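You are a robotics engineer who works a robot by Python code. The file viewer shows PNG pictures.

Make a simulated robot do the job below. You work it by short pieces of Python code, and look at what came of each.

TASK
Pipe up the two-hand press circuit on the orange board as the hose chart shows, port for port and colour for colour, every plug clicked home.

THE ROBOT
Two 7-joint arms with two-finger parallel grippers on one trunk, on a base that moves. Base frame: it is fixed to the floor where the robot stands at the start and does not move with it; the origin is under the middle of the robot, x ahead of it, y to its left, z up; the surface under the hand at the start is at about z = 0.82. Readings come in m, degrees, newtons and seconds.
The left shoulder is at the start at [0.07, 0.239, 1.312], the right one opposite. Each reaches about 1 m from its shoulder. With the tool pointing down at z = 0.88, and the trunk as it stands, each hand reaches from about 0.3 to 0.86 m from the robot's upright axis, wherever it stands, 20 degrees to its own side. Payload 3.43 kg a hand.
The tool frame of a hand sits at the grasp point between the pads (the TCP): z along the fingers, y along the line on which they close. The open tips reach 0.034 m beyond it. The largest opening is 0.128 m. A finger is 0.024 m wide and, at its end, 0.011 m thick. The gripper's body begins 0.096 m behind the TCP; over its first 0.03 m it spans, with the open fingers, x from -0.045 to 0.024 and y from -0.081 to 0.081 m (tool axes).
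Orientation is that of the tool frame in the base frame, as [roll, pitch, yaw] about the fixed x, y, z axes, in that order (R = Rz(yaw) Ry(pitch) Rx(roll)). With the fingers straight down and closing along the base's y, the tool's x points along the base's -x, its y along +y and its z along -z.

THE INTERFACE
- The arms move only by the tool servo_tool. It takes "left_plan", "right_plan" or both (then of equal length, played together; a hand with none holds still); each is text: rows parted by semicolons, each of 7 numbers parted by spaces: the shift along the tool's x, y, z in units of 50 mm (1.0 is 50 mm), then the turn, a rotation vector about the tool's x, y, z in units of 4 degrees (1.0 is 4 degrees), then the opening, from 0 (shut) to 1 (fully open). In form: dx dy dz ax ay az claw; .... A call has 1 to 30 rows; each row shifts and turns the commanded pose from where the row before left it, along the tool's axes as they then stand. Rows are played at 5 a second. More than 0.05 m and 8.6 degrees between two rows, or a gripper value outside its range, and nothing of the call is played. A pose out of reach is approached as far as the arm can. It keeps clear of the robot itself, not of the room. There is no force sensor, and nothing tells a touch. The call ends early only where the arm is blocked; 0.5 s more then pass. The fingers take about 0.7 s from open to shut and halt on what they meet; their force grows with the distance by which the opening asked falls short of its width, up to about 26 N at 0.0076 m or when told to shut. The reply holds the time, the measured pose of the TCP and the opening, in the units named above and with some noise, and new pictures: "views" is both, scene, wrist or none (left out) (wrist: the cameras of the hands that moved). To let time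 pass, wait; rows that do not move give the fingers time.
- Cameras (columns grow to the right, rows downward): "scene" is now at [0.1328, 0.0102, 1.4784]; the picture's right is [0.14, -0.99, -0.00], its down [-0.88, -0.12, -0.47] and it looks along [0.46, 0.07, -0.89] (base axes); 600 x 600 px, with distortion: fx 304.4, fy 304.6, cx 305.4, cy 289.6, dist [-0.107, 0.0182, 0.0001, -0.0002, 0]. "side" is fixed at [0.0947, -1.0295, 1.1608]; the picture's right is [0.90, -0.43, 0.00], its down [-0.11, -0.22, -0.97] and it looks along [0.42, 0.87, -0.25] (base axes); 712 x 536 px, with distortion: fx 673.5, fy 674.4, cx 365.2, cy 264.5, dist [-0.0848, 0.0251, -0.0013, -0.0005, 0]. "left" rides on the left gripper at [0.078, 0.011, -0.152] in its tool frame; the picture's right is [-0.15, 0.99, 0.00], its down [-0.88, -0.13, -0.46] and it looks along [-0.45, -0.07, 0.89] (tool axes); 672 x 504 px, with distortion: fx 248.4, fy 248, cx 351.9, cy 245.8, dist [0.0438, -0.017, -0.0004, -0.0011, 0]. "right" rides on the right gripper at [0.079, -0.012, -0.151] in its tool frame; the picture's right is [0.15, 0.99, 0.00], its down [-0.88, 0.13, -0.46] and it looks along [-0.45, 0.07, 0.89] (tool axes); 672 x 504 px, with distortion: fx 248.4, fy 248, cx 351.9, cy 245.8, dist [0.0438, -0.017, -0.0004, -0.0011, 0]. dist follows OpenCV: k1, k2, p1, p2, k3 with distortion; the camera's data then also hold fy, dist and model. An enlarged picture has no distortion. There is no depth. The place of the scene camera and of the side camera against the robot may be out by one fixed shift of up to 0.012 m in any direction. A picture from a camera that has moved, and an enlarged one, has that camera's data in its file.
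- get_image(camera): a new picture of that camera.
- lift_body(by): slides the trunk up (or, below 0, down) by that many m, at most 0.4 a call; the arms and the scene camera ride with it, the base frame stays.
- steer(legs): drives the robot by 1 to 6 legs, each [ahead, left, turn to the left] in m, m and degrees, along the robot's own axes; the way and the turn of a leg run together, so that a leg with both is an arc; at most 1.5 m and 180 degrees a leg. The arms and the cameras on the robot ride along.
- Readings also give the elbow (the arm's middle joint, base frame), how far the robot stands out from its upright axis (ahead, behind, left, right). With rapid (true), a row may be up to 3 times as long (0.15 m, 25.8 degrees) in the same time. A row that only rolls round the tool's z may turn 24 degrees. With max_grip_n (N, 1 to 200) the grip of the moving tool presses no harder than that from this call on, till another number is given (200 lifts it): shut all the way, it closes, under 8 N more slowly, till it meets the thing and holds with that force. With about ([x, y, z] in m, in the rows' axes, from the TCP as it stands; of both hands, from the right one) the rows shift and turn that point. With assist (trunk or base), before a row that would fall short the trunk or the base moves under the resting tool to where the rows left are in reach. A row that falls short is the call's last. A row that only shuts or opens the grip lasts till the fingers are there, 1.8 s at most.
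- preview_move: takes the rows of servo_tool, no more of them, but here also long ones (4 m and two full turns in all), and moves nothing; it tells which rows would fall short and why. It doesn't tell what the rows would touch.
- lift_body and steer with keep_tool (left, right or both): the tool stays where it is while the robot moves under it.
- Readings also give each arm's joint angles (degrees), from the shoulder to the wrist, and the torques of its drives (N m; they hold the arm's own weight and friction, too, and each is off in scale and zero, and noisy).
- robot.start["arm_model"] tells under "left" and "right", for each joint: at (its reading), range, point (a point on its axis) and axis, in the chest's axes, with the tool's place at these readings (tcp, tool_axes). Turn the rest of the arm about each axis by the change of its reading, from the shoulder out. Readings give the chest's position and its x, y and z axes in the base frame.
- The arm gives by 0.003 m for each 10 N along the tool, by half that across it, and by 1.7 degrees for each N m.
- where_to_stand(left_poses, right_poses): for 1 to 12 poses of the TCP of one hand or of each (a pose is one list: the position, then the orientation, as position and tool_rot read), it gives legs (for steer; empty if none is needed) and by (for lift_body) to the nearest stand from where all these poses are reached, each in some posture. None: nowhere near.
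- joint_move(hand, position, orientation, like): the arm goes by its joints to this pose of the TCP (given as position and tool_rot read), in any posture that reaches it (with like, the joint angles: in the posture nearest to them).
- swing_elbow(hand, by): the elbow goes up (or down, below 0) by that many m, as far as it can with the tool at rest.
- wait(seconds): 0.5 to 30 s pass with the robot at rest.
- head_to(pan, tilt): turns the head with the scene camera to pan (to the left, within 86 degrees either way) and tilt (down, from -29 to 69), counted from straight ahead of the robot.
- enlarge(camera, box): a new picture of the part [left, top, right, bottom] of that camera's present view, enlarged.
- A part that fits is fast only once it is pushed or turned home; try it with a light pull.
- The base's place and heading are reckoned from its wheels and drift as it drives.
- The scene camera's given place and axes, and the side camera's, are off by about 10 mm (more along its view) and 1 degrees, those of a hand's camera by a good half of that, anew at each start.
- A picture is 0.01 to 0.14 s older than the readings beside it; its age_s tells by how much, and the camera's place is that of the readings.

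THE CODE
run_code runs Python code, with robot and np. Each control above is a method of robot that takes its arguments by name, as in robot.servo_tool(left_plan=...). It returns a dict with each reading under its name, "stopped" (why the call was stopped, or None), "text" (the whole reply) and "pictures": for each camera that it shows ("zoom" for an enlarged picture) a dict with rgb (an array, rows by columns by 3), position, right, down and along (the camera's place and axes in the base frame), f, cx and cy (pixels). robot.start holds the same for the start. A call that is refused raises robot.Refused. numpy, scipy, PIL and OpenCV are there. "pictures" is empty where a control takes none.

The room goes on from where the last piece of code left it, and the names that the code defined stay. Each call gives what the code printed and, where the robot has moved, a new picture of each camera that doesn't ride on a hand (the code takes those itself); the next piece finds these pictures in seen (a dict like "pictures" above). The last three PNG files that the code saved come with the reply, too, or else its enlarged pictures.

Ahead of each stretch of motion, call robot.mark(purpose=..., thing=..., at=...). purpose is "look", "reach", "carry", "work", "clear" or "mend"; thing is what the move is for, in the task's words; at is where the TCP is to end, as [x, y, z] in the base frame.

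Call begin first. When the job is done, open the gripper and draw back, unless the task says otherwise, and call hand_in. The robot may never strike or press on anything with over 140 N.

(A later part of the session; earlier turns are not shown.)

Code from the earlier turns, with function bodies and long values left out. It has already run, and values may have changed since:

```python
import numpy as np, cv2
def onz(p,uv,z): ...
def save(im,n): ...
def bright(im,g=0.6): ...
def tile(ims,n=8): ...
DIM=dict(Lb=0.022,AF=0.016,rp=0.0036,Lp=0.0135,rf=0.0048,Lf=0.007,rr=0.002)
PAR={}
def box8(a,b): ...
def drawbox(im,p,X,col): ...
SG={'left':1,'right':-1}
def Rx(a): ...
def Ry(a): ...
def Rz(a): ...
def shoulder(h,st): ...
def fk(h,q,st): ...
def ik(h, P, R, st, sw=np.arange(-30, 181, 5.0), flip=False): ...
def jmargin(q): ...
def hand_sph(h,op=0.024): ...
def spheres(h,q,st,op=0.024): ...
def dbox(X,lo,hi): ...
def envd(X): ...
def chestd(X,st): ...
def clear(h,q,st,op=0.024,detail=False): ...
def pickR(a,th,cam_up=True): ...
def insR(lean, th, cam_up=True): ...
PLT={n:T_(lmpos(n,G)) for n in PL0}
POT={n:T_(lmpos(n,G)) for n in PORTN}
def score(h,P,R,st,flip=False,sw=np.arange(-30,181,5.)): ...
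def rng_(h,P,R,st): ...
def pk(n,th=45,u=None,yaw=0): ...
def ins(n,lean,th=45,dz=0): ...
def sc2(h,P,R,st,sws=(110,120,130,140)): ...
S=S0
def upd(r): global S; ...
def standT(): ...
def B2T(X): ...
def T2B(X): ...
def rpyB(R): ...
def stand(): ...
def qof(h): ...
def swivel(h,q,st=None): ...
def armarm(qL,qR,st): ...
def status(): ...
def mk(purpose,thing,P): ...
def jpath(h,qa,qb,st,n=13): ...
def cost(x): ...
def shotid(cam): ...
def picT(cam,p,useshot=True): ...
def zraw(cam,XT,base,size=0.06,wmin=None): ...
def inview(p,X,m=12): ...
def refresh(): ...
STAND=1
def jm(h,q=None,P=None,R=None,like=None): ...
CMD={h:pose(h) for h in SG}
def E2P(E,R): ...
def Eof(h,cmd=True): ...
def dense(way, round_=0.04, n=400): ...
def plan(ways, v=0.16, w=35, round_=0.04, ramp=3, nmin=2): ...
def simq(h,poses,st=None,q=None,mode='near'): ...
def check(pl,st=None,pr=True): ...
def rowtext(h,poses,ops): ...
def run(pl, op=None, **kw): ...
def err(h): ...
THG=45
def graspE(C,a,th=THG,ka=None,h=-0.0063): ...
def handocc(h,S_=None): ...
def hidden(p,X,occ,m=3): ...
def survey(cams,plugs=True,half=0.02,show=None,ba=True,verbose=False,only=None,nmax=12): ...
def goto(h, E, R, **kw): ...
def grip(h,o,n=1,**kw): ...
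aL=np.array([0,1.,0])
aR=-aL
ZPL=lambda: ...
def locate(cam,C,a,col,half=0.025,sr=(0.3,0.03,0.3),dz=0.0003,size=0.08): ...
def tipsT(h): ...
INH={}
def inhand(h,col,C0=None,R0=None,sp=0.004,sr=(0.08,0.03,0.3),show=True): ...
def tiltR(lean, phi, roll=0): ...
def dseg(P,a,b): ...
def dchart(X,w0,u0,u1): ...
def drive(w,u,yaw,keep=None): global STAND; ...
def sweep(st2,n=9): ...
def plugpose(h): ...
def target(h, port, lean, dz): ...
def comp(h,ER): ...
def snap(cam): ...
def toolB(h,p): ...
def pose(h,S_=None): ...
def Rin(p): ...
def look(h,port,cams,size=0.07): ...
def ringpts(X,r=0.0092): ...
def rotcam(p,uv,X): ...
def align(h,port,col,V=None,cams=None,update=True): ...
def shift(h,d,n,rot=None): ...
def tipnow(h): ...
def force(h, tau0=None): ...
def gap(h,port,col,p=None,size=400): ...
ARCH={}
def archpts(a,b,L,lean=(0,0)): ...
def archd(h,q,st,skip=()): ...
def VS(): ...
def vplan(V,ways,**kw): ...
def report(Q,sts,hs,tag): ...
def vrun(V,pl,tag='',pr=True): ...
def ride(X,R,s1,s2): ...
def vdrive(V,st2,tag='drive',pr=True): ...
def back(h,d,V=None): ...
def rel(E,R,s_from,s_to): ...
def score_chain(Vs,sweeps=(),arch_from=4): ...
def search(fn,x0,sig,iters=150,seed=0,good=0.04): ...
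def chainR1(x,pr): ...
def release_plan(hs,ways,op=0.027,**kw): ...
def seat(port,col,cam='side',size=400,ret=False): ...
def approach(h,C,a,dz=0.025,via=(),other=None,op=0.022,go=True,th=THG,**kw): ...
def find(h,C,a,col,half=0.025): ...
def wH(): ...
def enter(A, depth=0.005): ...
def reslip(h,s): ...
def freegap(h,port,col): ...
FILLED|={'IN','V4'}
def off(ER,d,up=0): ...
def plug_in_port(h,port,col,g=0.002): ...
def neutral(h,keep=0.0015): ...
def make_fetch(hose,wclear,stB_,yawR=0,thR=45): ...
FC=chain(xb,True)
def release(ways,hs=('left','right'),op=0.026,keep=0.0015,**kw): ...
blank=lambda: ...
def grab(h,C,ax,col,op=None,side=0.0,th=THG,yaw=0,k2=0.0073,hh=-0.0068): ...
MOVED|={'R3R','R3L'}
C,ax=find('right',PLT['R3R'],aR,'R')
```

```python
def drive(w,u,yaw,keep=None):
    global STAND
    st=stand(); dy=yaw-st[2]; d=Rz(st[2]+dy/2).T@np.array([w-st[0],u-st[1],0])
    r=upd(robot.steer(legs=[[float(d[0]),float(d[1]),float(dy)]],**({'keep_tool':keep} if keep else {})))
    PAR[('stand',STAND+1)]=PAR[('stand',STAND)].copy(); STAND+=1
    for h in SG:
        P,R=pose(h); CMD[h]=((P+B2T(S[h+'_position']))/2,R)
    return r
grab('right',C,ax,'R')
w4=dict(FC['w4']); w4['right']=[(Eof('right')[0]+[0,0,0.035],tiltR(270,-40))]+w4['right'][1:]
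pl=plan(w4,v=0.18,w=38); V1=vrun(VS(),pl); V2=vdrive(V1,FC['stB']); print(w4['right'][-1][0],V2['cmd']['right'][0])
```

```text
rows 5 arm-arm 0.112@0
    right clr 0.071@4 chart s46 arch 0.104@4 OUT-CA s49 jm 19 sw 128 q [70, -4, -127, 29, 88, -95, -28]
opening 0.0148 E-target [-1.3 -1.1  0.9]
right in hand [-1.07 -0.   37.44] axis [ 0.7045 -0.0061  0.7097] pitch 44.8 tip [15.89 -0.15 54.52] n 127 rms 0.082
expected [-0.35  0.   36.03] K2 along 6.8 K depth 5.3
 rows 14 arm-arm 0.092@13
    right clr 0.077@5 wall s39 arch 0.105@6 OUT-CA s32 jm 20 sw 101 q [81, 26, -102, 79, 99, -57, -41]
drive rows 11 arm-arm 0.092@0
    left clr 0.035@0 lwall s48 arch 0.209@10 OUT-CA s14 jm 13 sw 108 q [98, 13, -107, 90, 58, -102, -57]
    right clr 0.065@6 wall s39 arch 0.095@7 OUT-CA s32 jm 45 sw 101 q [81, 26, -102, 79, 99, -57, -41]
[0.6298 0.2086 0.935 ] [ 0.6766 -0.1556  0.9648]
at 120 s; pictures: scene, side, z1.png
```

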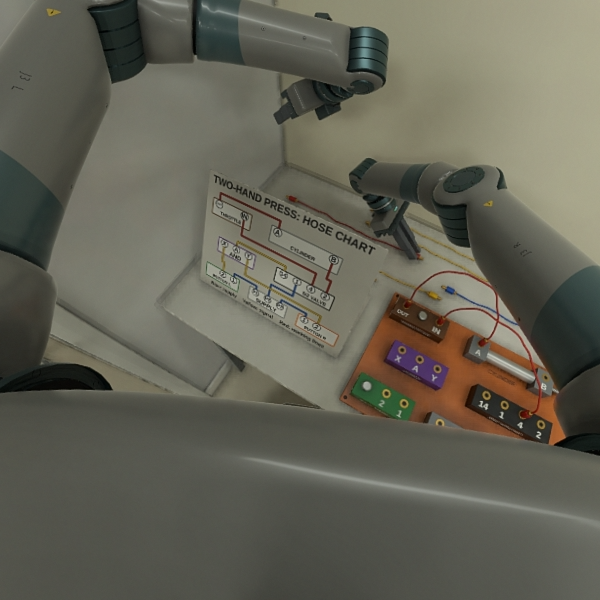

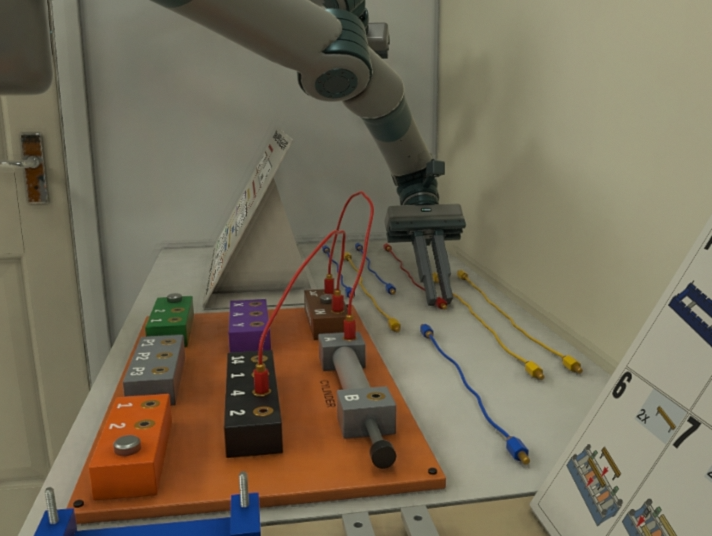

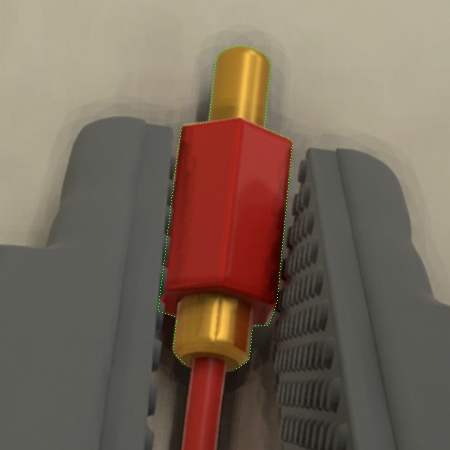

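```python
def vdrive_keep(V,st2,keep,tag='drive'):
    s1=np.array(V['st']); sts=[tuple(s1+(np.array(st2)-s1)*s) for s in np.linspace(0,1,11)]; Q={h:np.tile(V['q'][h],(11,1)) for h in SG}
    for h in keep:
        q=V['q'][h]
        for i,s in enumerate(sts):
            q=simq(h,[V['cmd'][h]],s,q)[0]; Q[h][i]=q
    report(Q,sts,list(SG),tag); aa=[armarm(Q['left'][i:i+1],Q['right'][i:i+1],sts[i])[0] for i in range(11)]
    return dict(st=tuple(st2),q={h:Q[h][-1] for h in SG},cmd={h:V['cmd'][h] if h in keep else ride(*V['cmd'][h],s1,st2) for h in SG})
E0=Eof('right')[0]
w4={'right':[(E0+[0,0,0.035],tiltR(270,-40)),(np.array([0.672,-0.03,0.92]),tiltR(270,-8)),(np.array([0.672,-0.15,0.935]),tiltR(270,20))]}
pl=plan(w4,v=0.18,w=38); V1=vrun(VS(),pl); V2=vdrive_keep(V1,FC['stB'],['right'])
CLg=np.array([0.672,0.195,ZPL()]); EL=graspE(CLg,aL)
V3=vrun(V2,vplan(V2,{'left':FC['viaL']+[(EL+[0,0,0.04],pickR(aL,45)),(EL,pickR(aL,45))]}),'pickL')
mk('carry','third red hose, out from behind the chart',pl['right'][-1][0])
run(pl); drive(*FC['stB'][:3],keep='right'); survey(['scene'],nmax=6); status(); blank()
```

```text
rows 12 arm-arm 0.102@2
    right clr 0.078@6 wall s39 arch 0.088@7 OUT-CA s32 jm 20 sw 99 q [86, 67, -111, 97, 100, -50, -44]
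drive rows 11 arm-arm 0.098@10
    left clr 0.035@0 lwall s48 arch 0.209@10 OUT-CA s14 jm 13 sw 108 q [98, 13, -107, 90, 58, -102, -57]
    right clr 0.079@6 wall s14 arch 0.106@10 OUT-CA s22 jm 36 sw 106 q [84, 26, -108, 80, 102, -53, -42]
pickL rows 16 arm-arm 0.101@0
    left clr 0.038@15 chart s48 arch 0.091@15 OUT-CA s39 jm 13 sw 115 q [71, 10, -115, 56, 62, -94, -32]
scene 5 of 6 L1 Y3R B1R V2 B3R | mean offset mm [ 1.  4. -0.] sd [1.3 1.2 0. ]
t 126.8 stand [ 0.004 -0.081  0.108  1.357]
left E [0.7506 0.0628 1.1451] z [ 0.503  0.547 -0.669] x [0.456 0.49  0.743] op 0.0256 q [  98.   13. -107.   90.   58. -102.  -57.] sw 108 clr 0.048 wall 0.313
right E [ 0.6745 -0.1522  0.934 ] z [-0.001  0.354 -0.935] x [-0.001 -0.935 -0.354] op 0.0148 q [  82.   28. -104.   82.   99.  -55.  -41.] sw 103 clr 0.081 wall 0.344
at 127 s; pictures: scene, side, blank.png
```

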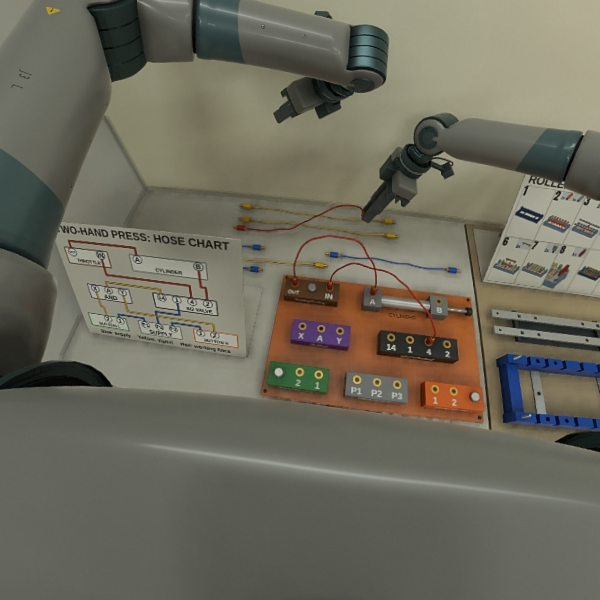

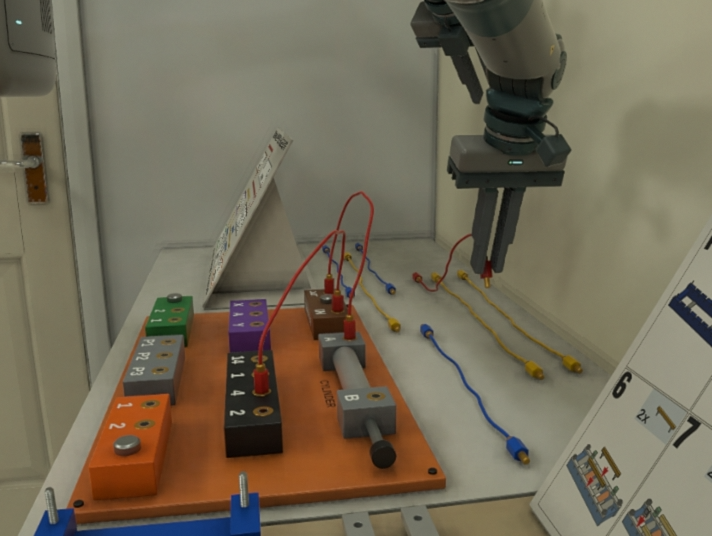

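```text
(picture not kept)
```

```python
Cs=onz(picT('scene',snap('scene')),[(244,228)],ZPL())[0]
f,p=locate('scene',Cs,aL,'R',half=0.03); Cs=f['C']; axs=f['R'][:,2]*[1,1,0]; axs/=np.linalg.norm(axs)
EL=graspE(Cs,axs); via=[(EL+[0,0.0,0.17],tiltR(90,-35))]
V=approach('left',Cs,axs,via=via,go=False)
```

```text
plug [0.6744 0.1983 0.8269] axis [ 0.0338  0.9988 -0.0354] roll 6.8 n 88 rms 0.042
 rows 13 arm-arm 0.100@1
    left clr 0.046@0 wall s7 arch 0.091@12 OUT-CA s39 jm 10 sw 111 q [72, 13, -111, 63, 59, -98, -32]
at 127 s; pictures: 745_zoom.png
```

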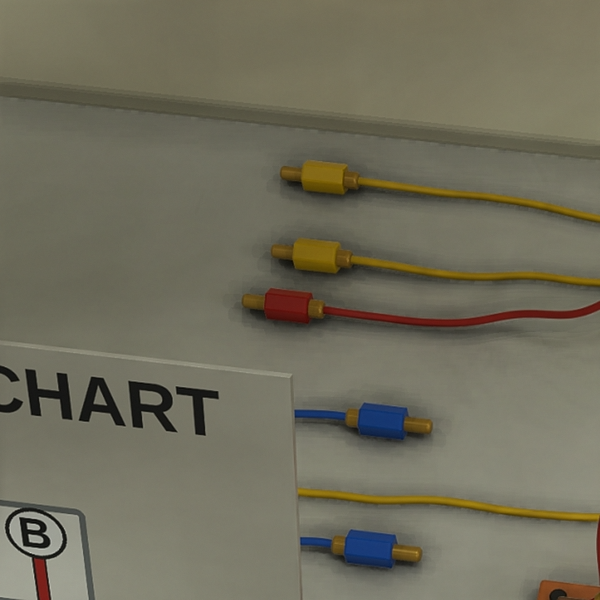

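```python
def band(h,E,R,st=None,sws=range(90,146,5)):
    st=st or stand(); q,sw=ik(h,E2P(E,R),R,st,list(sws)); print(h,[(int(s),int(c*1000),int(j)) for s,c,j in zip(sw,clear(h,q,st,0.03),jmargin(q))])
band('left',EL+[0,0,0.025],pickR(axs,45)); band('left',EL,pickR(axs,45))
```

```text
left [(90, -8, 8), (95, 3, 10), (100, 16, 12), (105, 30, 14), (110, 44, 16), (115, 58, 19), (120, 72, 21), (125, 79, 22), (130, 79, 17), (135, 79, 12), (140, 79, 8), (145, 79, 3)]
left [(90, -18, 10), (95, -9, 12), (100, 2, 14), (105, 14, 16), (110, 26, 18), (115, 39, 21), (120, 52, 23), (125, 64, 22), (130, 73, 17), (135, 73, 13), (140, 73, 8), (145, 73, 3)]
at 127 s; pictures: none, as the robot has not moved
```

```python
mk('reach','third red hose, left plug',E2P(EL,pickR(axs,45)))
upd(robot.swing_elbow(hand='left',by=0.08)); status()
V=approach('left',Cs,axs,via=via,go=False)
if swivel('left',V['q']['left'])>=122:
    approach('left',Cs,axs,via=via); status(); C,ax=find('left',Cs,axs,'R'); print(err('left'))
```

```text
t 127.9 stand [ 0.004 -0.081  0.108  1.357]
left E [0.7507 0.0633 1.1457] z [ 0.504  0.55  -0.666] x [0.454 0.487 0.746] op 0.0256 q [ 110.    7. -125.   90.   72.  -88.  -50.] sw 129 clr 0.048 wall 0.291
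right E [ 0.6744 -0.1531  0.9342] z [ 0.001  0.355 -0.935] x [-0.002 -0.935 -0.355] op 0.0148 q [  82.   28. -104.   82.  100.  -55.  -41.] sw 103 clr 0.081 wall 0.344
 rows 13 arm-arm 0.101@1
    left clr 0.046@0 wall s7 arch 0.090@12 OUT-CA s39 jm 15 sw 133 q [81, 8, -132, 63, 77, -86, -27]
 rows 13 arm-arm 0.101@1
    left clr 0.046@0 wall s7 arch 0.090@12 OUT-CA s39 jm 15 sw 133 q [81, 8, -132, 63, 77, -86, -27]
t 131.0 stand [ 0.004 -0.081  0.108  1.357]
left E [0.6721 0.1964 0.8548] z [ 0.026  0.709 -0.704] x [0.023 0.704 0.71 ] op 0.0217 q [  79.   10. -125.   65.   71.  -91.  -27.] sw 126 clr 0.085 wall 0.305
right E [ 0.6744 -0.1527  0.9343] z [ 0.001  0.354 -0.935] x [-0.002 -0.935 -0.354] op 0.0148 q [  82.   28. -104.   82.  100.  -55.  -41.] sw 103 clr 0.081 wall 0.344
plug [0.6749 0.1976 0.8266] axis [ 0.0048  0.9999 -0.0154] roll -0.5 n 133 rms 0.041
(array([-2.37, -2.19,  0.75]), array([ 0.21, -0.11, -0.02]))
at 131 s; pictures: scene, side, z1.png
```

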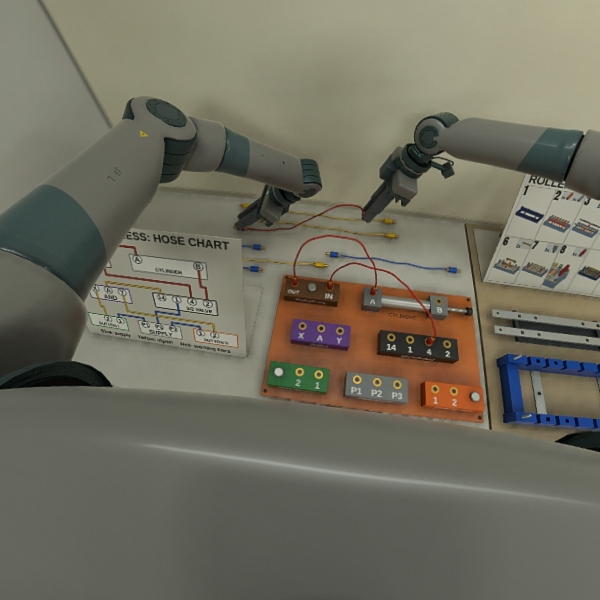

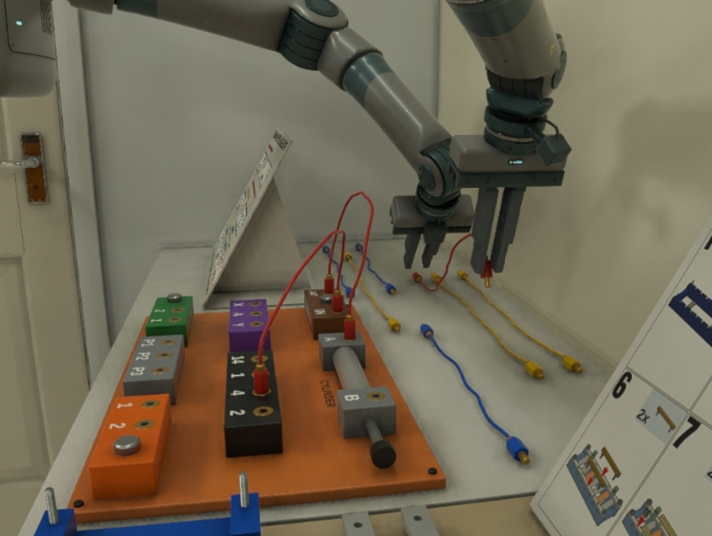

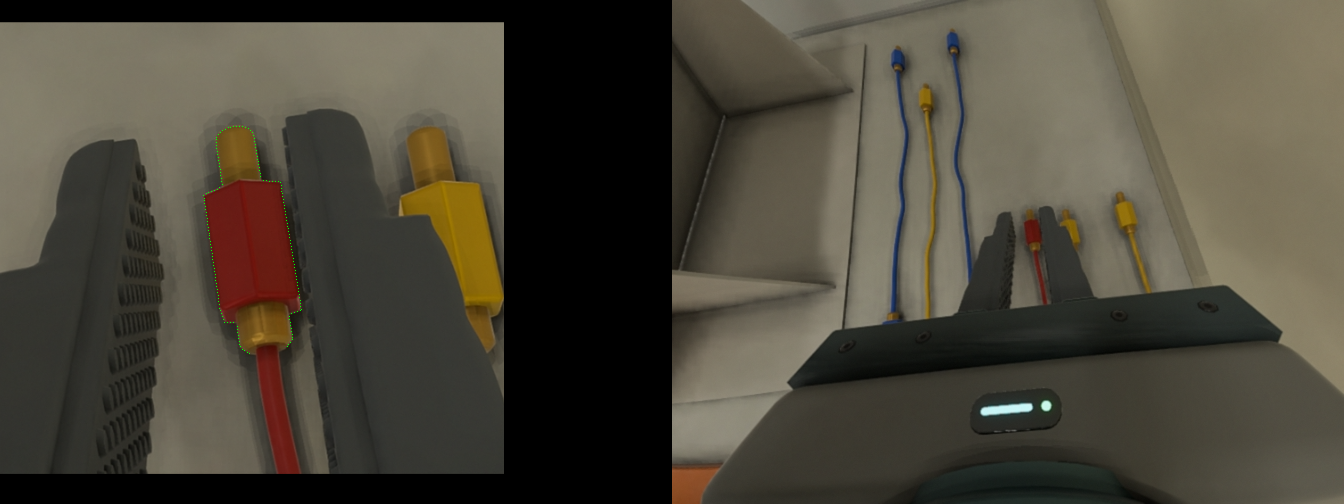

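```python
grab('left',C,ax,'R')
stI=(-0.19,-0.23,0,stand()[3]); V=VS(); st=V['st']; EL0=Eof('left')[0]
cL=(np.array([0.37,-0.31,1.085]),tiltR(165,45)); cR=(np.array([0.50,-0.48,1.085]),tiltR(268,45))
wC={'left':[(EL0+[0,0,0.035],tiltR(90,-40)),(np.array([0.665,0.10,0.98]),tiltR(98,-8)),(np.array([0.63,-0.06,1.08]),tiltR(130,28)),rel(*cL,stI,st)],'right':[(np.array([0.675,-0.20,0.97]),tiltR(270,28)),rel(*cR,stI,st)]}
pl=plan(wC,v=0.18,w=40); V1=vrun(V,pl,'carry'); V2=vdrive(V1,stI)
def wH(): return {'left':[(target('left','V2',175,0.12)[0]+[-0.02,0,0],tiltR(175,45)),comp('left',target('left','V2',176,0.04)),comp('left',target('left','V2',176,0.009))],'right':[(target('right','CB',280,0.12)[0]+[0,-0.05,0],tiltR(278,45)),comp('right',target('right','CB',280,0.04)),comp('right',target('right','CB',280,0.009))]}
V3=vrun(V2,vplan(V2,wH(),round_=0.04),'hover')
```

```text
rows 4 arm-arm 0.108@3
    left clr 0.063@3 chart s48 arch 0.091@0 OUT-CA s39 jm 22 sw 126 q [75, 8, -125, 56, 71, -88, -30]
opening 0.0147 E-target [2.2 1.7 0.2]
left in hand [-1.73 -0.22 35.35] axis [0.7142 0.0011 0.7   ] pitch 45.6 tip [15.46 -0.2  52.2 ] n 134 rms 0.074
expected [-0.35  0.   36.03] K2 along 8.9 K depth 6.2
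carry rows 19 arm-arm 0.118@0
    left clr 0.071@0 chart s48 arch 0.064@18 OUT-CA s7 jm 16 sw 93 q [78, 11, -93, 126, 32, -99, 95]
    right clr 0.052@13 chart2 s37 arch 0.111@0 OUT-CA s22 jm 37 sw 87 q [80, 50, -85, 74, 127, -68, -74]
drive rows 11 arm-arm 0.181@0
    left clr 0.093@2 chart s48 arch 0.063@1 OUT-CA s7 jm 16 sw 93 q [78, 11, -93, 126, 32, -99, 95]
    right clr 0.060@0 wall s14 arch 0.210@7 IN-V4 s7 jm 37 sw 87 q [80, 50, -85, 74, 127, -68, -74]
hover rows 10 arm-arm 0.081@9
    left clr 0.093@9 board s37 arch 0.013@9 IN-V4 s7 jm 12 sw 111 q [62, -1, -106, 100, 16, -93, 106]
    right clr 0.023@9 model s37 arch 0.078@7 IN-V4 s7 jm 37 sw 87 q [66, 32, -86, 58, 125, -65, -91]
at 133 s; pictures: scene, side, z1.png
```

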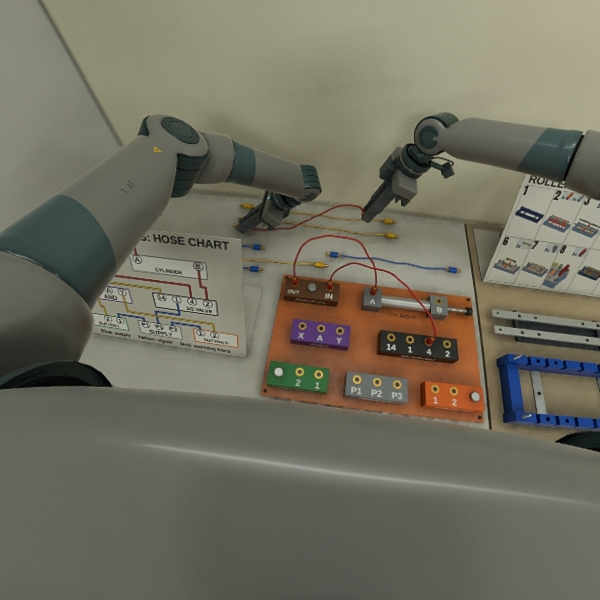

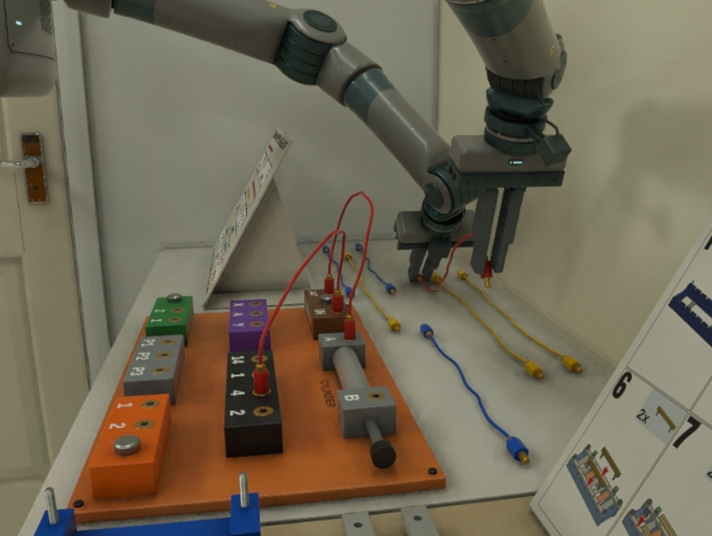

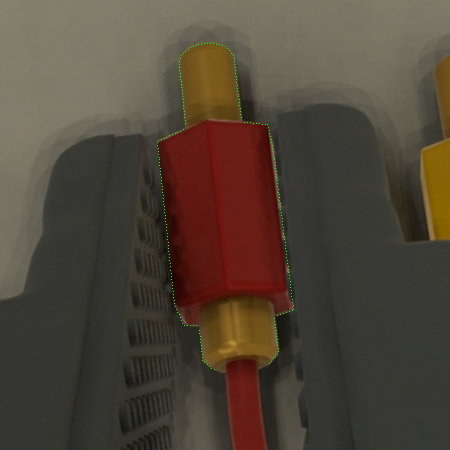

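```python
mk('carry','third red hose',POT['V2']+[-0.02,0,0.06])
run(pl); status(); vdrive(VS(),stI); drive(*stI[:3]); survey(['scene'],plugs=False,nmax=7); status(); blank()
V3=vrun(VS(),plan(wH(),round_=0.04),'hover')
```

```text
t 137.1 stand [ 0.004 -0.081  0.108  1.356]
left E [ 0.5644 -0.1594  1.0845] z [ 0.683 -0.177 -0.709] x [-0.686  0.179 -0.705] op 0.0147 q [ 80.  11. -94. 126.  34. -98.  97.] sw 96 clr 0.113 chart 0.171
right E [ 0.6925 -0.3293  1.0844] z [ 0.02   0.708 -0.706] x [-0.024 -0.706 -0.708] op 0.0148 q [ 80.  51. -85.  76. 127. -68. -73.] sw 87 clr 0.065 wall 0.385
drive rows 11 arm-arm 0.181@0
    left clr 0.108@2 chart s48 arch 0.064@1 OUT-CA s7 jm 17 sw 96 q [80, 11, -94, 126, 34, -98, 97]
    right clr 0.065@0 wall s14 arch 0.208@6 IN-V4 s7 jm 37 sw 87 q [80, 51, -85, 76, 127, -68, -73]
scene 5 of 7 P2 X R2 L1 Y | mean offset mm [-2.7 -1.   0. ] sd [0.1 0.1 0. ]
t 139.8 stand [-0.188 -0.233  0.423  1.356]
left E [ 0.3738 -0.3097  1.0859] z [ 0.684 -0.176 -0.708] x [-0.686  0.178 -0.706] op 0.0147 q [ 80.  11. -94. 126.  34. -98.  97.] sw 96 clr 0.167 chart 0.171
right E [ 0.5035 -0.4797  1.0848] z [ 0.018  0.706 -0.708] x [-0.02  -0.708 -0.706] op 0.0148 q [ 80.  51. -85.  76. 127. -68. -73.] sw 87 clr 0.159 model 0.385
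hover rows 10 arm-arm 0.082@9
    left clr 0.094@9 board s37 arch 0.014@9 IN-V4 s7 jm 13 sw 115 q [64, -2, -108, 100, 17, -93, 108]
    right clr 0.023@9 model s37 arch 0.078@7 IN-V4 s7 jm 37 sw 87 q [66, 33, -86, 60, 124, -64, -90]
at 140 s; pictures: scene, side, blank.png
```

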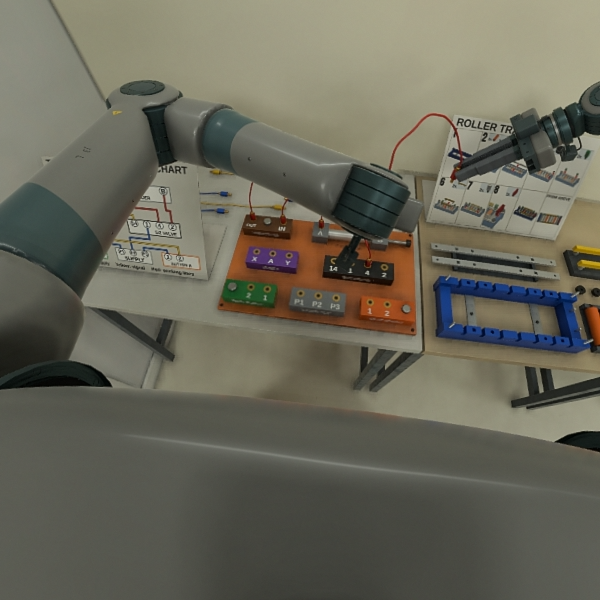

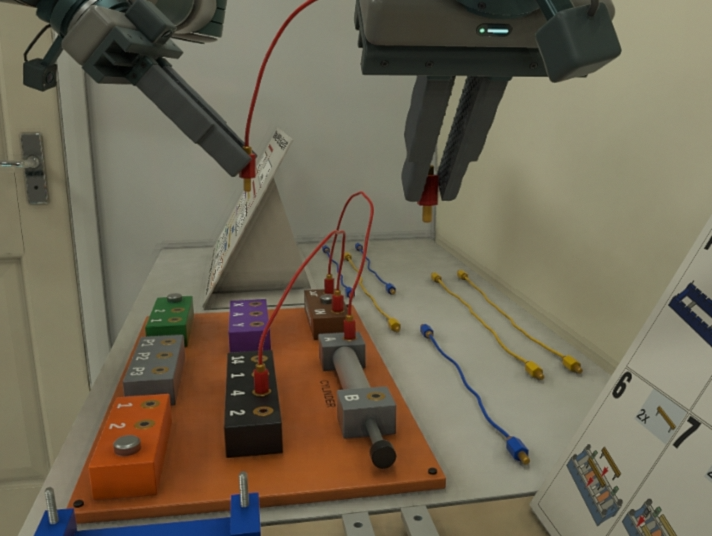

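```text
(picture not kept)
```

```python
run(plan(wH(),round_=0.04,v=0.16,w=35,ramp=4)); status()
AL=align('left','V2','R'); AR=align('right','CB','R')
save(tile(AL['ims']+AR['ims'],3),'z1')
```

```text
t 143.2 stand [-0.188 -0.233  0.423  1.356]
left E [ 0.3753 -0.3675  0.8982] z [ 0.713 -0.053 -0.699] x [-0.698  0.047 -0.715] op 0.0147 q [  64.   -1. -108.  101.   16.  -94.  108.] sw 114 clr 0.097 board 0.196
right E [ 0.4902 -0.36    0.8984] z [-0.124  0.692 -0.711] x [ 0.117 -0.702 -0.703] op 0.0148 q [ 66.  33. -86.  62. 124. -63. -88.] sw 87 clr 0.026 model 0.327
left V2 tip-port mm [-2.02 -0.42 10.04] axis [-0.02  -0.003 -1.   ] shift [ 0.2 -1.9 -0.2] {'left': 134, 'right': 62, 'side': 64} left(-0.3,2.0) right(0.2,0.4) side(-0.1,-0.2)
right CB tip-port mm [-0.25 -1.82  8.64] axis [-0.    -0.012 -1.   ] shift [-0.5 -1.1  0.2] {'right': 134, 'side': 61} right(0.6,0.6) side(0.1,0.1)
at 143 s; pictures: scene, side, z1.png
```

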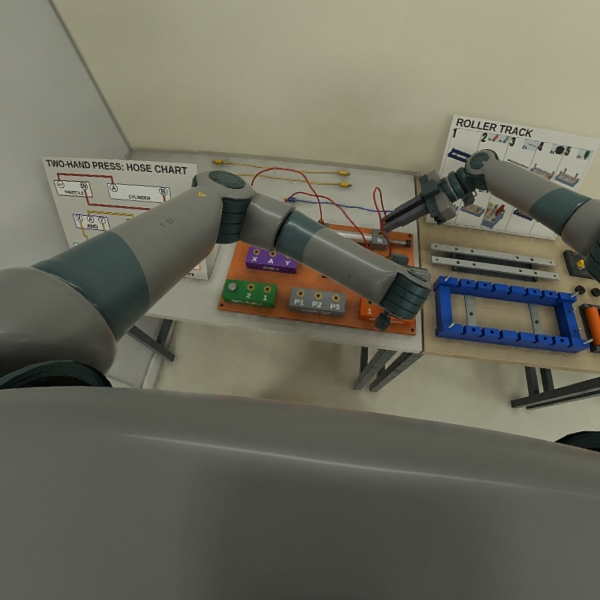

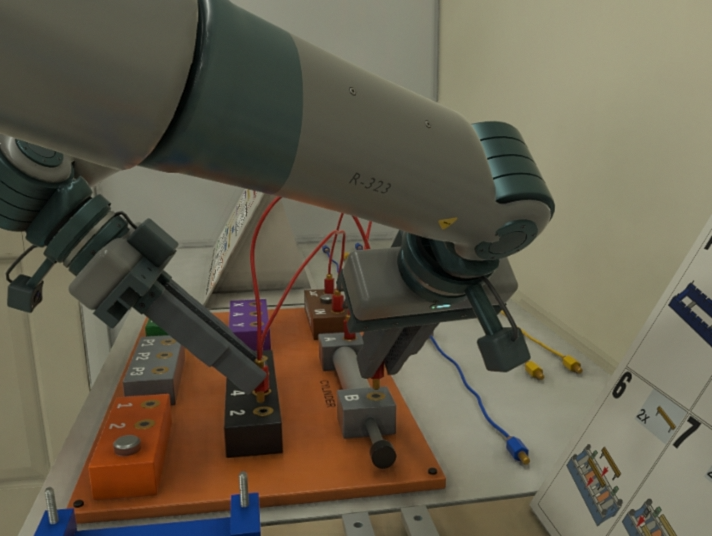

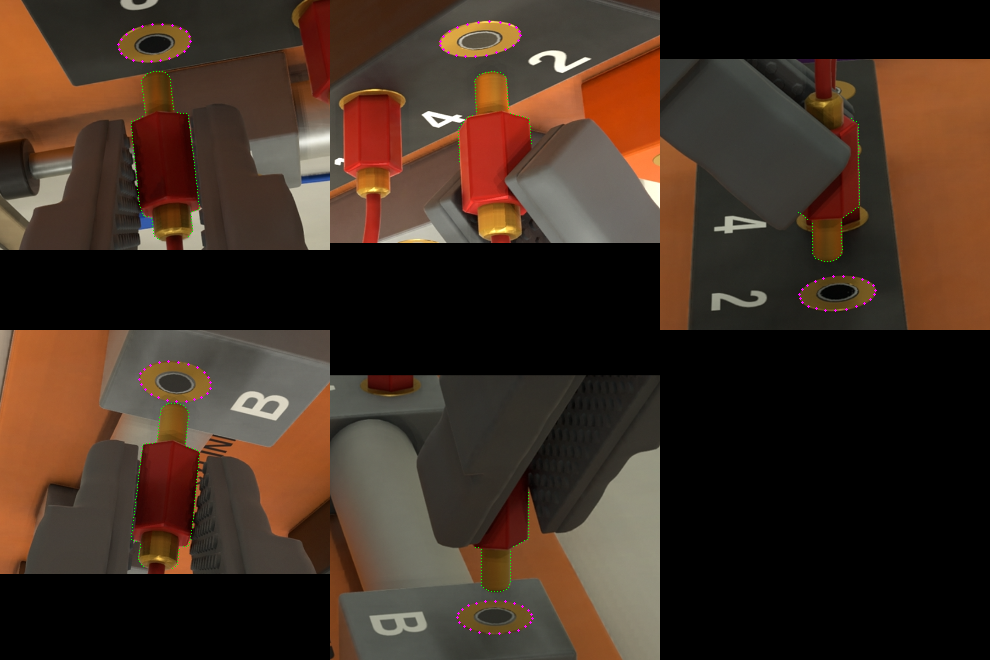

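```python
def insert(A,ports,col):
    enter(A,0.006); g={};ims=[]
    for h in A: g[h],im=gap(h,ports[h],col)
    if max(g.values())>0.0118: print('NOT ENTERED'); return False
    run({h:shift(h,[0,0,-(g[h]-0.0008+0.0065)],4) for h in A})
    for it in range(3):
        ims=[]
        for h in A: g[h],im=gap(h,ports[h],col); ims.append(bright(im,0.7))
        todo=[h for h in A if g[h]>0.00135]
        if not todo or it==2: break
        if any(force(h)[2]>22 for h in todo): print('HIGH FORCE'); break
        run({h:shift(h,[0,0,-0.003],2) for h in todo})
    save(tile(ims,2),'z1'); return not todo
mk('work','third red hose plugs into valve 2 and cylinder B',CMD['left'][0]-[0,0,0.023])
print(insert({'left':AL,'right':AR},{'left':'V2','right':'CB'},'R'))
```

```text
left V2 gap mm 10.40 (score 0.89) slip 0.16 tilt [ 0.014 -0.005] plug n 95 F [-0.4 -0.3  4.3] err z 2.36
right CB gap mm 9.30 (score 0.78) slip 0.03 tilt [0.003 0.005] plug n 97 F [ 0.4 -1.2  3.4] err z 1.83
left V2 gap mm 0.80 (score 0.64) slip 0.08 tilt [0.025 0.004] plug n 93 F [-3.5  3.4 19.7] err z 9.34
right CB gap mm 0.65 (score 0.77) slip 0.03 tilt [-0.005  0.016] plug n 96 F [-1.1 -2.1 15.4] err z 7.32
True
at 146 s; pictures: scene, side, z1.png
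```

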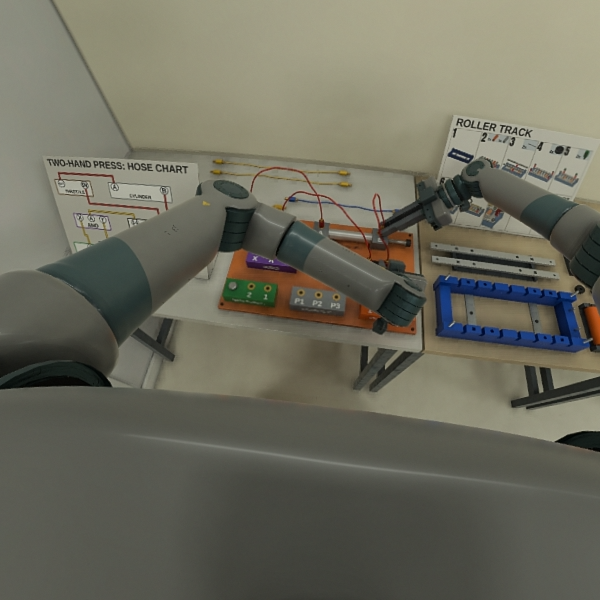

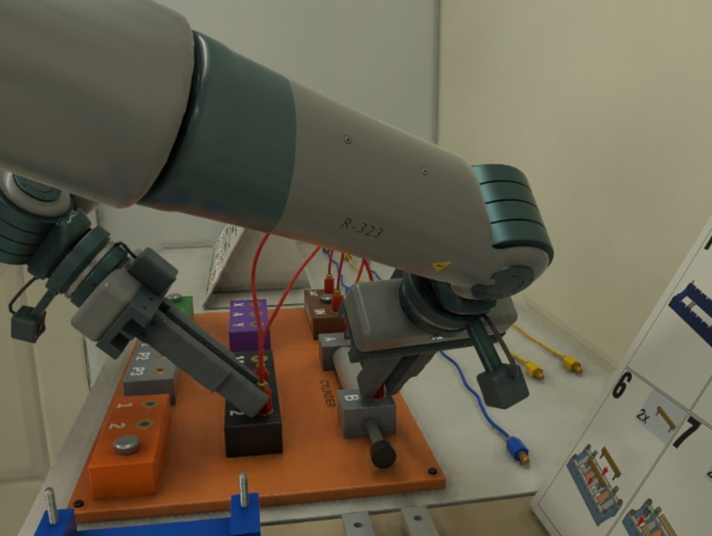

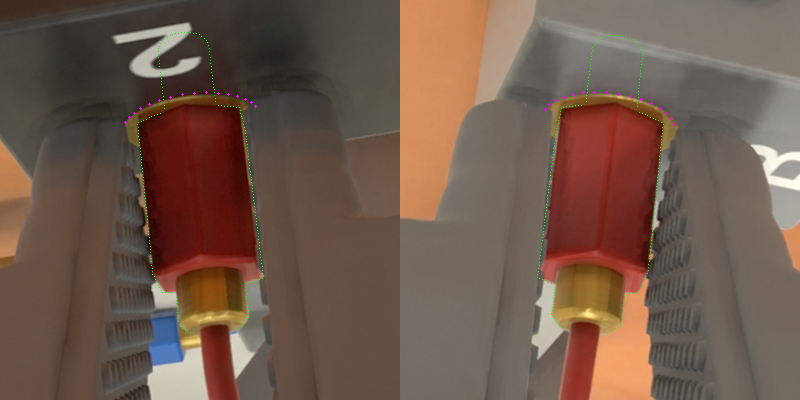

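```python
import inspect
FILLED|={'CB','V2'}
ARCH['CB-V2']=archpts('CB','V2',0.38)
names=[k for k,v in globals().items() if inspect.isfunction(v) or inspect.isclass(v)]
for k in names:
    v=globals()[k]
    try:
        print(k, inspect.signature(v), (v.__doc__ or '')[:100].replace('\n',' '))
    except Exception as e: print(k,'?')
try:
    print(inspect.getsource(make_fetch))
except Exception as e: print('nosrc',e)
status()
```

```text
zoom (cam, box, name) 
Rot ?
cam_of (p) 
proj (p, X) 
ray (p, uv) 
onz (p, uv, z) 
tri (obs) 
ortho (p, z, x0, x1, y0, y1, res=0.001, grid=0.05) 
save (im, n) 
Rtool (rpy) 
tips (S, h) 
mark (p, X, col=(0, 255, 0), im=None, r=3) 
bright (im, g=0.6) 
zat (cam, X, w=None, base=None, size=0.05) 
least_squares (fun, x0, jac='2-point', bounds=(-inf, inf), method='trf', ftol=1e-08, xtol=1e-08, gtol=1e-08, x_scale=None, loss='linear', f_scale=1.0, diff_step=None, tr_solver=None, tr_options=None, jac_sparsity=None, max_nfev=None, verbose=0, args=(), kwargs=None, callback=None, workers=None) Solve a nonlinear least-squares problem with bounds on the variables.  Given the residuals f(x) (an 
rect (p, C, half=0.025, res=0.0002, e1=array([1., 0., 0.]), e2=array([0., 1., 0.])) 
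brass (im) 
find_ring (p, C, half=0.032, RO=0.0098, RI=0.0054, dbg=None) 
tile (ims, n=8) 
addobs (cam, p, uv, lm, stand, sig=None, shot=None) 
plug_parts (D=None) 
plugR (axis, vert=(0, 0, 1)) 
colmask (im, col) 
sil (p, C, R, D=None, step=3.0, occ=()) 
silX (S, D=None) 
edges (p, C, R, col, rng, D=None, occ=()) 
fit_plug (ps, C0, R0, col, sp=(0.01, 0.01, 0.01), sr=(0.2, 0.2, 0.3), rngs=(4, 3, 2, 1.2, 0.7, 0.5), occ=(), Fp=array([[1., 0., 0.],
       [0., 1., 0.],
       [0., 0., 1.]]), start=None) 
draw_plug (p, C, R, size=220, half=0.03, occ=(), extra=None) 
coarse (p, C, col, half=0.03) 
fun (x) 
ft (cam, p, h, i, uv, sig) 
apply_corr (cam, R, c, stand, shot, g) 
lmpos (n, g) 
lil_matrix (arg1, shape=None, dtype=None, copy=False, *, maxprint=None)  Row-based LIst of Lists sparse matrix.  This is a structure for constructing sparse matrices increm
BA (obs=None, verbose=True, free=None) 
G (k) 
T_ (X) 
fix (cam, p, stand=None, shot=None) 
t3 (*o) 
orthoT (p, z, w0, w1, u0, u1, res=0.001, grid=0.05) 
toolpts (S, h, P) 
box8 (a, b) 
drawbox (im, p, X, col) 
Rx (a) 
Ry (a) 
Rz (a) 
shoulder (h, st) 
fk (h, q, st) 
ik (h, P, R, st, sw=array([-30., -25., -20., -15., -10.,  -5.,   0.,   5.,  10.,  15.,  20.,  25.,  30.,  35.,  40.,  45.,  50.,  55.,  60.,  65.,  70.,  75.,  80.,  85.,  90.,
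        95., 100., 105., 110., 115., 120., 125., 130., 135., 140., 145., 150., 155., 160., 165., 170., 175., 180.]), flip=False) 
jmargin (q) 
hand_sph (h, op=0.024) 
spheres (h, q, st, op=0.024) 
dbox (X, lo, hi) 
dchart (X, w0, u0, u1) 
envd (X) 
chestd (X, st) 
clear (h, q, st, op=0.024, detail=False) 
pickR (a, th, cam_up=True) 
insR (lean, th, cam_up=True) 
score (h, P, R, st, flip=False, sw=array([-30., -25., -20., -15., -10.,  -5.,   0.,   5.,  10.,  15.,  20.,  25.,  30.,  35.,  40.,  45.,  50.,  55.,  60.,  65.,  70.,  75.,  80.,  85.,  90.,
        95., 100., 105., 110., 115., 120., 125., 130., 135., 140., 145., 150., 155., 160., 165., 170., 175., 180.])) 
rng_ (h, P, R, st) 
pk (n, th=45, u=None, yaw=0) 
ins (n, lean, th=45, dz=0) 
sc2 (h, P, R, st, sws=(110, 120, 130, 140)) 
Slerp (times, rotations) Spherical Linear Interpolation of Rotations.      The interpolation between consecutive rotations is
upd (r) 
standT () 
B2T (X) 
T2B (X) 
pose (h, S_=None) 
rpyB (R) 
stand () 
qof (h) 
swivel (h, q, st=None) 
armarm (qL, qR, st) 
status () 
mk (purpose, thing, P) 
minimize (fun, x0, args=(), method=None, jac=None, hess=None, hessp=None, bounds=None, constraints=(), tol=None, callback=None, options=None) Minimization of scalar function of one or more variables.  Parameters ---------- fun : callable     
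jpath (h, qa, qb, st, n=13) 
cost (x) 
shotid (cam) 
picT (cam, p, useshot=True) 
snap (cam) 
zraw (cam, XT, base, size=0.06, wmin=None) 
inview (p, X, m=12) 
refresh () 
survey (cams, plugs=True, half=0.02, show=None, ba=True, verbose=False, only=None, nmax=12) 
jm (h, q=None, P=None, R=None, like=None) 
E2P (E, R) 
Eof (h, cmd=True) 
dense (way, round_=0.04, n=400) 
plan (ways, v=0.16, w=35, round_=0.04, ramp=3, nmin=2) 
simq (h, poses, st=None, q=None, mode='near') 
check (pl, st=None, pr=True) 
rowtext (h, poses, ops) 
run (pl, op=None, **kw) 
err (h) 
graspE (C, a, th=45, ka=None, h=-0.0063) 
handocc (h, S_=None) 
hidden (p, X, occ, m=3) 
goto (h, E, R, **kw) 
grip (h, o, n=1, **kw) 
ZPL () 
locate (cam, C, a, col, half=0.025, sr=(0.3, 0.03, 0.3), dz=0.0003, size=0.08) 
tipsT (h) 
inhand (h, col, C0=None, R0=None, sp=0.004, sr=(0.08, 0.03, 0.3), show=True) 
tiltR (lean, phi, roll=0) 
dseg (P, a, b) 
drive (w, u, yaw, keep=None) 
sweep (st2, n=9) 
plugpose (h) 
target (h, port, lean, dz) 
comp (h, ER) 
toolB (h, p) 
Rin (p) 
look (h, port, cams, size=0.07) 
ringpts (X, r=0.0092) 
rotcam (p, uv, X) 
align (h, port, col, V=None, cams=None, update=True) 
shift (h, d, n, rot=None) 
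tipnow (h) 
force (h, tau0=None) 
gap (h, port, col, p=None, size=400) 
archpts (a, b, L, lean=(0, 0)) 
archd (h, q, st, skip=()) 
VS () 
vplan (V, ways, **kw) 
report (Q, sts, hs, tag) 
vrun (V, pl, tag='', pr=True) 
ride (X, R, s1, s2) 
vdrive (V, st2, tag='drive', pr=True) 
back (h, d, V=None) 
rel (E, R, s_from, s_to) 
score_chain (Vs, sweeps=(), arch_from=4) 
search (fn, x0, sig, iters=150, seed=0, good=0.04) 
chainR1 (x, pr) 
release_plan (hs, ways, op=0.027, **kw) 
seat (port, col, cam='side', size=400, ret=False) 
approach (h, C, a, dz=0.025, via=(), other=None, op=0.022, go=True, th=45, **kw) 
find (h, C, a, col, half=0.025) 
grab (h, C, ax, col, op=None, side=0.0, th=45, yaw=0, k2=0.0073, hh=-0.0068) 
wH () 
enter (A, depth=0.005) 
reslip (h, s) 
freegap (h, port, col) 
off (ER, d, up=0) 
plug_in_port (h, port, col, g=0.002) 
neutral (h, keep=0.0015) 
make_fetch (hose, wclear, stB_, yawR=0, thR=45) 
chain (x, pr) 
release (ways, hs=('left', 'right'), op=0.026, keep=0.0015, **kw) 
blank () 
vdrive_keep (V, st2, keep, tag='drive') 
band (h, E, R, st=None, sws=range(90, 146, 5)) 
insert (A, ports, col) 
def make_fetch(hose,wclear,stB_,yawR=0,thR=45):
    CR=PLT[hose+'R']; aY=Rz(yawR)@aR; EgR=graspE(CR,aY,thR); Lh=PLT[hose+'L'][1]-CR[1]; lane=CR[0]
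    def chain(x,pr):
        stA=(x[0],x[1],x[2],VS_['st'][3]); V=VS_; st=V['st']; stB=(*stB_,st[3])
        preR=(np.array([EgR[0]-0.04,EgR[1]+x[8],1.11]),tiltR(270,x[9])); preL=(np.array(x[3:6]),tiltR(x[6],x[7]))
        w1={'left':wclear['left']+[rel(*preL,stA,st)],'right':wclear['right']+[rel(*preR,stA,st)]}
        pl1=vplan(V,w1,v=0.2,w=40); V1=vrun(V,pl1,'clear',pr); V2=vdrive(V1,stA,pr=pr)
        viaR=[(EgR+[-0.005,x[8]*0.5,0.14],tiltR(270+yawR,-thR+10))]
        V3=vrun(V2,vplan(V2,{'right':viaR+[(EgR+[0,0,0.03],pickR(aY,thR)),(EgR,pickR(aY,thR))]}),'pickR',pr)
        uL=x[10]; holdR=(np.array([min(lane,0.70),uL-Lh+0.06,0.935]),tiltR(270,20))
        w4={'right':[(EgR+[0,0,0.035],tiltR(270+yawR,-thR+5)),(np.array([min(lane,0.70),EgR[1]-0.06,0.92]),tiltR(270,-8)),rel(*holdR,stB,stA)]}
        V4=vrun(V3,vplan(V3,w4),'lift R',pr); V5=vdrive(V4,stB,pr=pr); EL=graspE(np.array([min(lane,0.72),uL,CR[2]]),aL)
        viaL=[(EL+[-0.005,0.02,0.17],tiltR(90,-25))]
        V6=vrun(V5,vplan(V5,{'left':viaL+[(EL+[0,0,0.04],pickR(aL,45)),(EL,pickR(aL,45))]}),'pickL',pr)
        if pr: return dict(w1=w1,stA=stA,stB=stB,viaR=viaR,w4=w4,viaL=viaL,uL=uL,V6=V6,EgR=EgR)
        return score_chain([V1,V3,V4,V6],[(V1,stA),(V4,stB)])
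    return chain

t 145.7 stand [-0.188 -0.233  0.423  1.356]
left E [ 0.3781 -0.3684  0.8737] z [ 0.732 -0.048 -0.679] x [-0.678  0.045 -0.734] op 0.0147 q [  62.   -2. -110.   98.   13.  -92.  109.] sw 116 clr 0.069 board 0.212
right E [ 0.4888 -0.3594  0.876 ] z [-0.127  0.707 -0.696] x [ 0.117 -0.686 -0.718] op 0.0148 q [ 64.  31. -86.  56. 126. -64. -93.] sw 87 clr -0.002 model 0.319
at 146 s; pictures: none, as the robot has not moved
```

```python
print(DIM, {k:v.round(4).tolist() for k,v in PLT.items()}, {k:v.round(4).tolist() for k,v in POT.items()})
save(snap('scene')['rgb'],'z1'); save(snap('side')['rgb'],'z2')
```

```text
{'Lb': np.float64(0.021704504327486912), 'AF': np.float64(0.013892538716424043), 'rp': np.float64(0.0035541785279924122), 'Lp': np.float64(0.013214162452666796), 'rf': np.float64(0.004649727917484889), 'Lf': np.float64(0.007246280096309559), 'rr': np.float64(0.0014411196263893033)} {'R1L': [0.2193, 0.5087, 0.8269], 'R1R': [0.2191, 0.094, 0.8269], 'B1L': [0.539, 0.4615, 0.8269], 'B1R': [0.5388, 0.1266, 0.8269], 'Y1L': [0.5748, 0.3871, 0.8269], 'Y1R': [0.5766, -0.0479, 0.8269], 'B2L': [0.6124, 0.4709, 0.8269], 'B2R': [0.6112, 0.1363, 0.8269], 'B3L': [0.6159, -0.0838, 0.8269], 'B3R': [0.6134, -0.4184, 0.8269], 'R2L': [0.6455, 0.2157, 0.8258], 'R2R': [0.6459, -0.1994, 0.8258], 'R3L': [0.6735, 0.4543, 0.8269], 'R3R': [0.6734, 0.0394, 0.8269], 'Y2L': [0.7085, 0.1919, 0.8269], 'Y2R': [0.7076, -0.243, 0.8269], 'Y3L': [0.7613, 0.1998, 0.8269], 'Y3R': [0.7615, -0.235, 0.8269]} {'OUT': [0.4894, 0.0062, 0.8642], 'IN': [0.4894, -0.0819, 0.8642], 'CA': [0.4894, -0.1901, 0.8642], 'CB': [0.4894, -0.3564, 0.8642], 'X': [0.3792, -0.0288, 0.8642], 'A': [0.3792, -0.0729, 0.8642], 'Y': [0.3792, -0.1169, 0.8642], 'V14': [0.3792, -0.2372, 0.8642], 'V1': [0.3792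, -0.2813, 0.8642], 'V4': [0.3792, -0.3254, 0.8642], 'V2': [0.3792, -0.3694, 0.8642], 'L2': [0.272, -0.0378, 0.8642], 'L1': [0.272, -0.0799, 0.8642], 'P1': [0.272, -0.164, 0.8642], 'P2': [0.272, -0.2081, 0.8642], 'P3': [0.272, -0.2522, 0.8642], 'R1': [0.272, -0.3364, 0.8642], 'R2': [0.272, -0.3784, 0.8642]}
at 146 s; pictures: z1.png, z2.png
```

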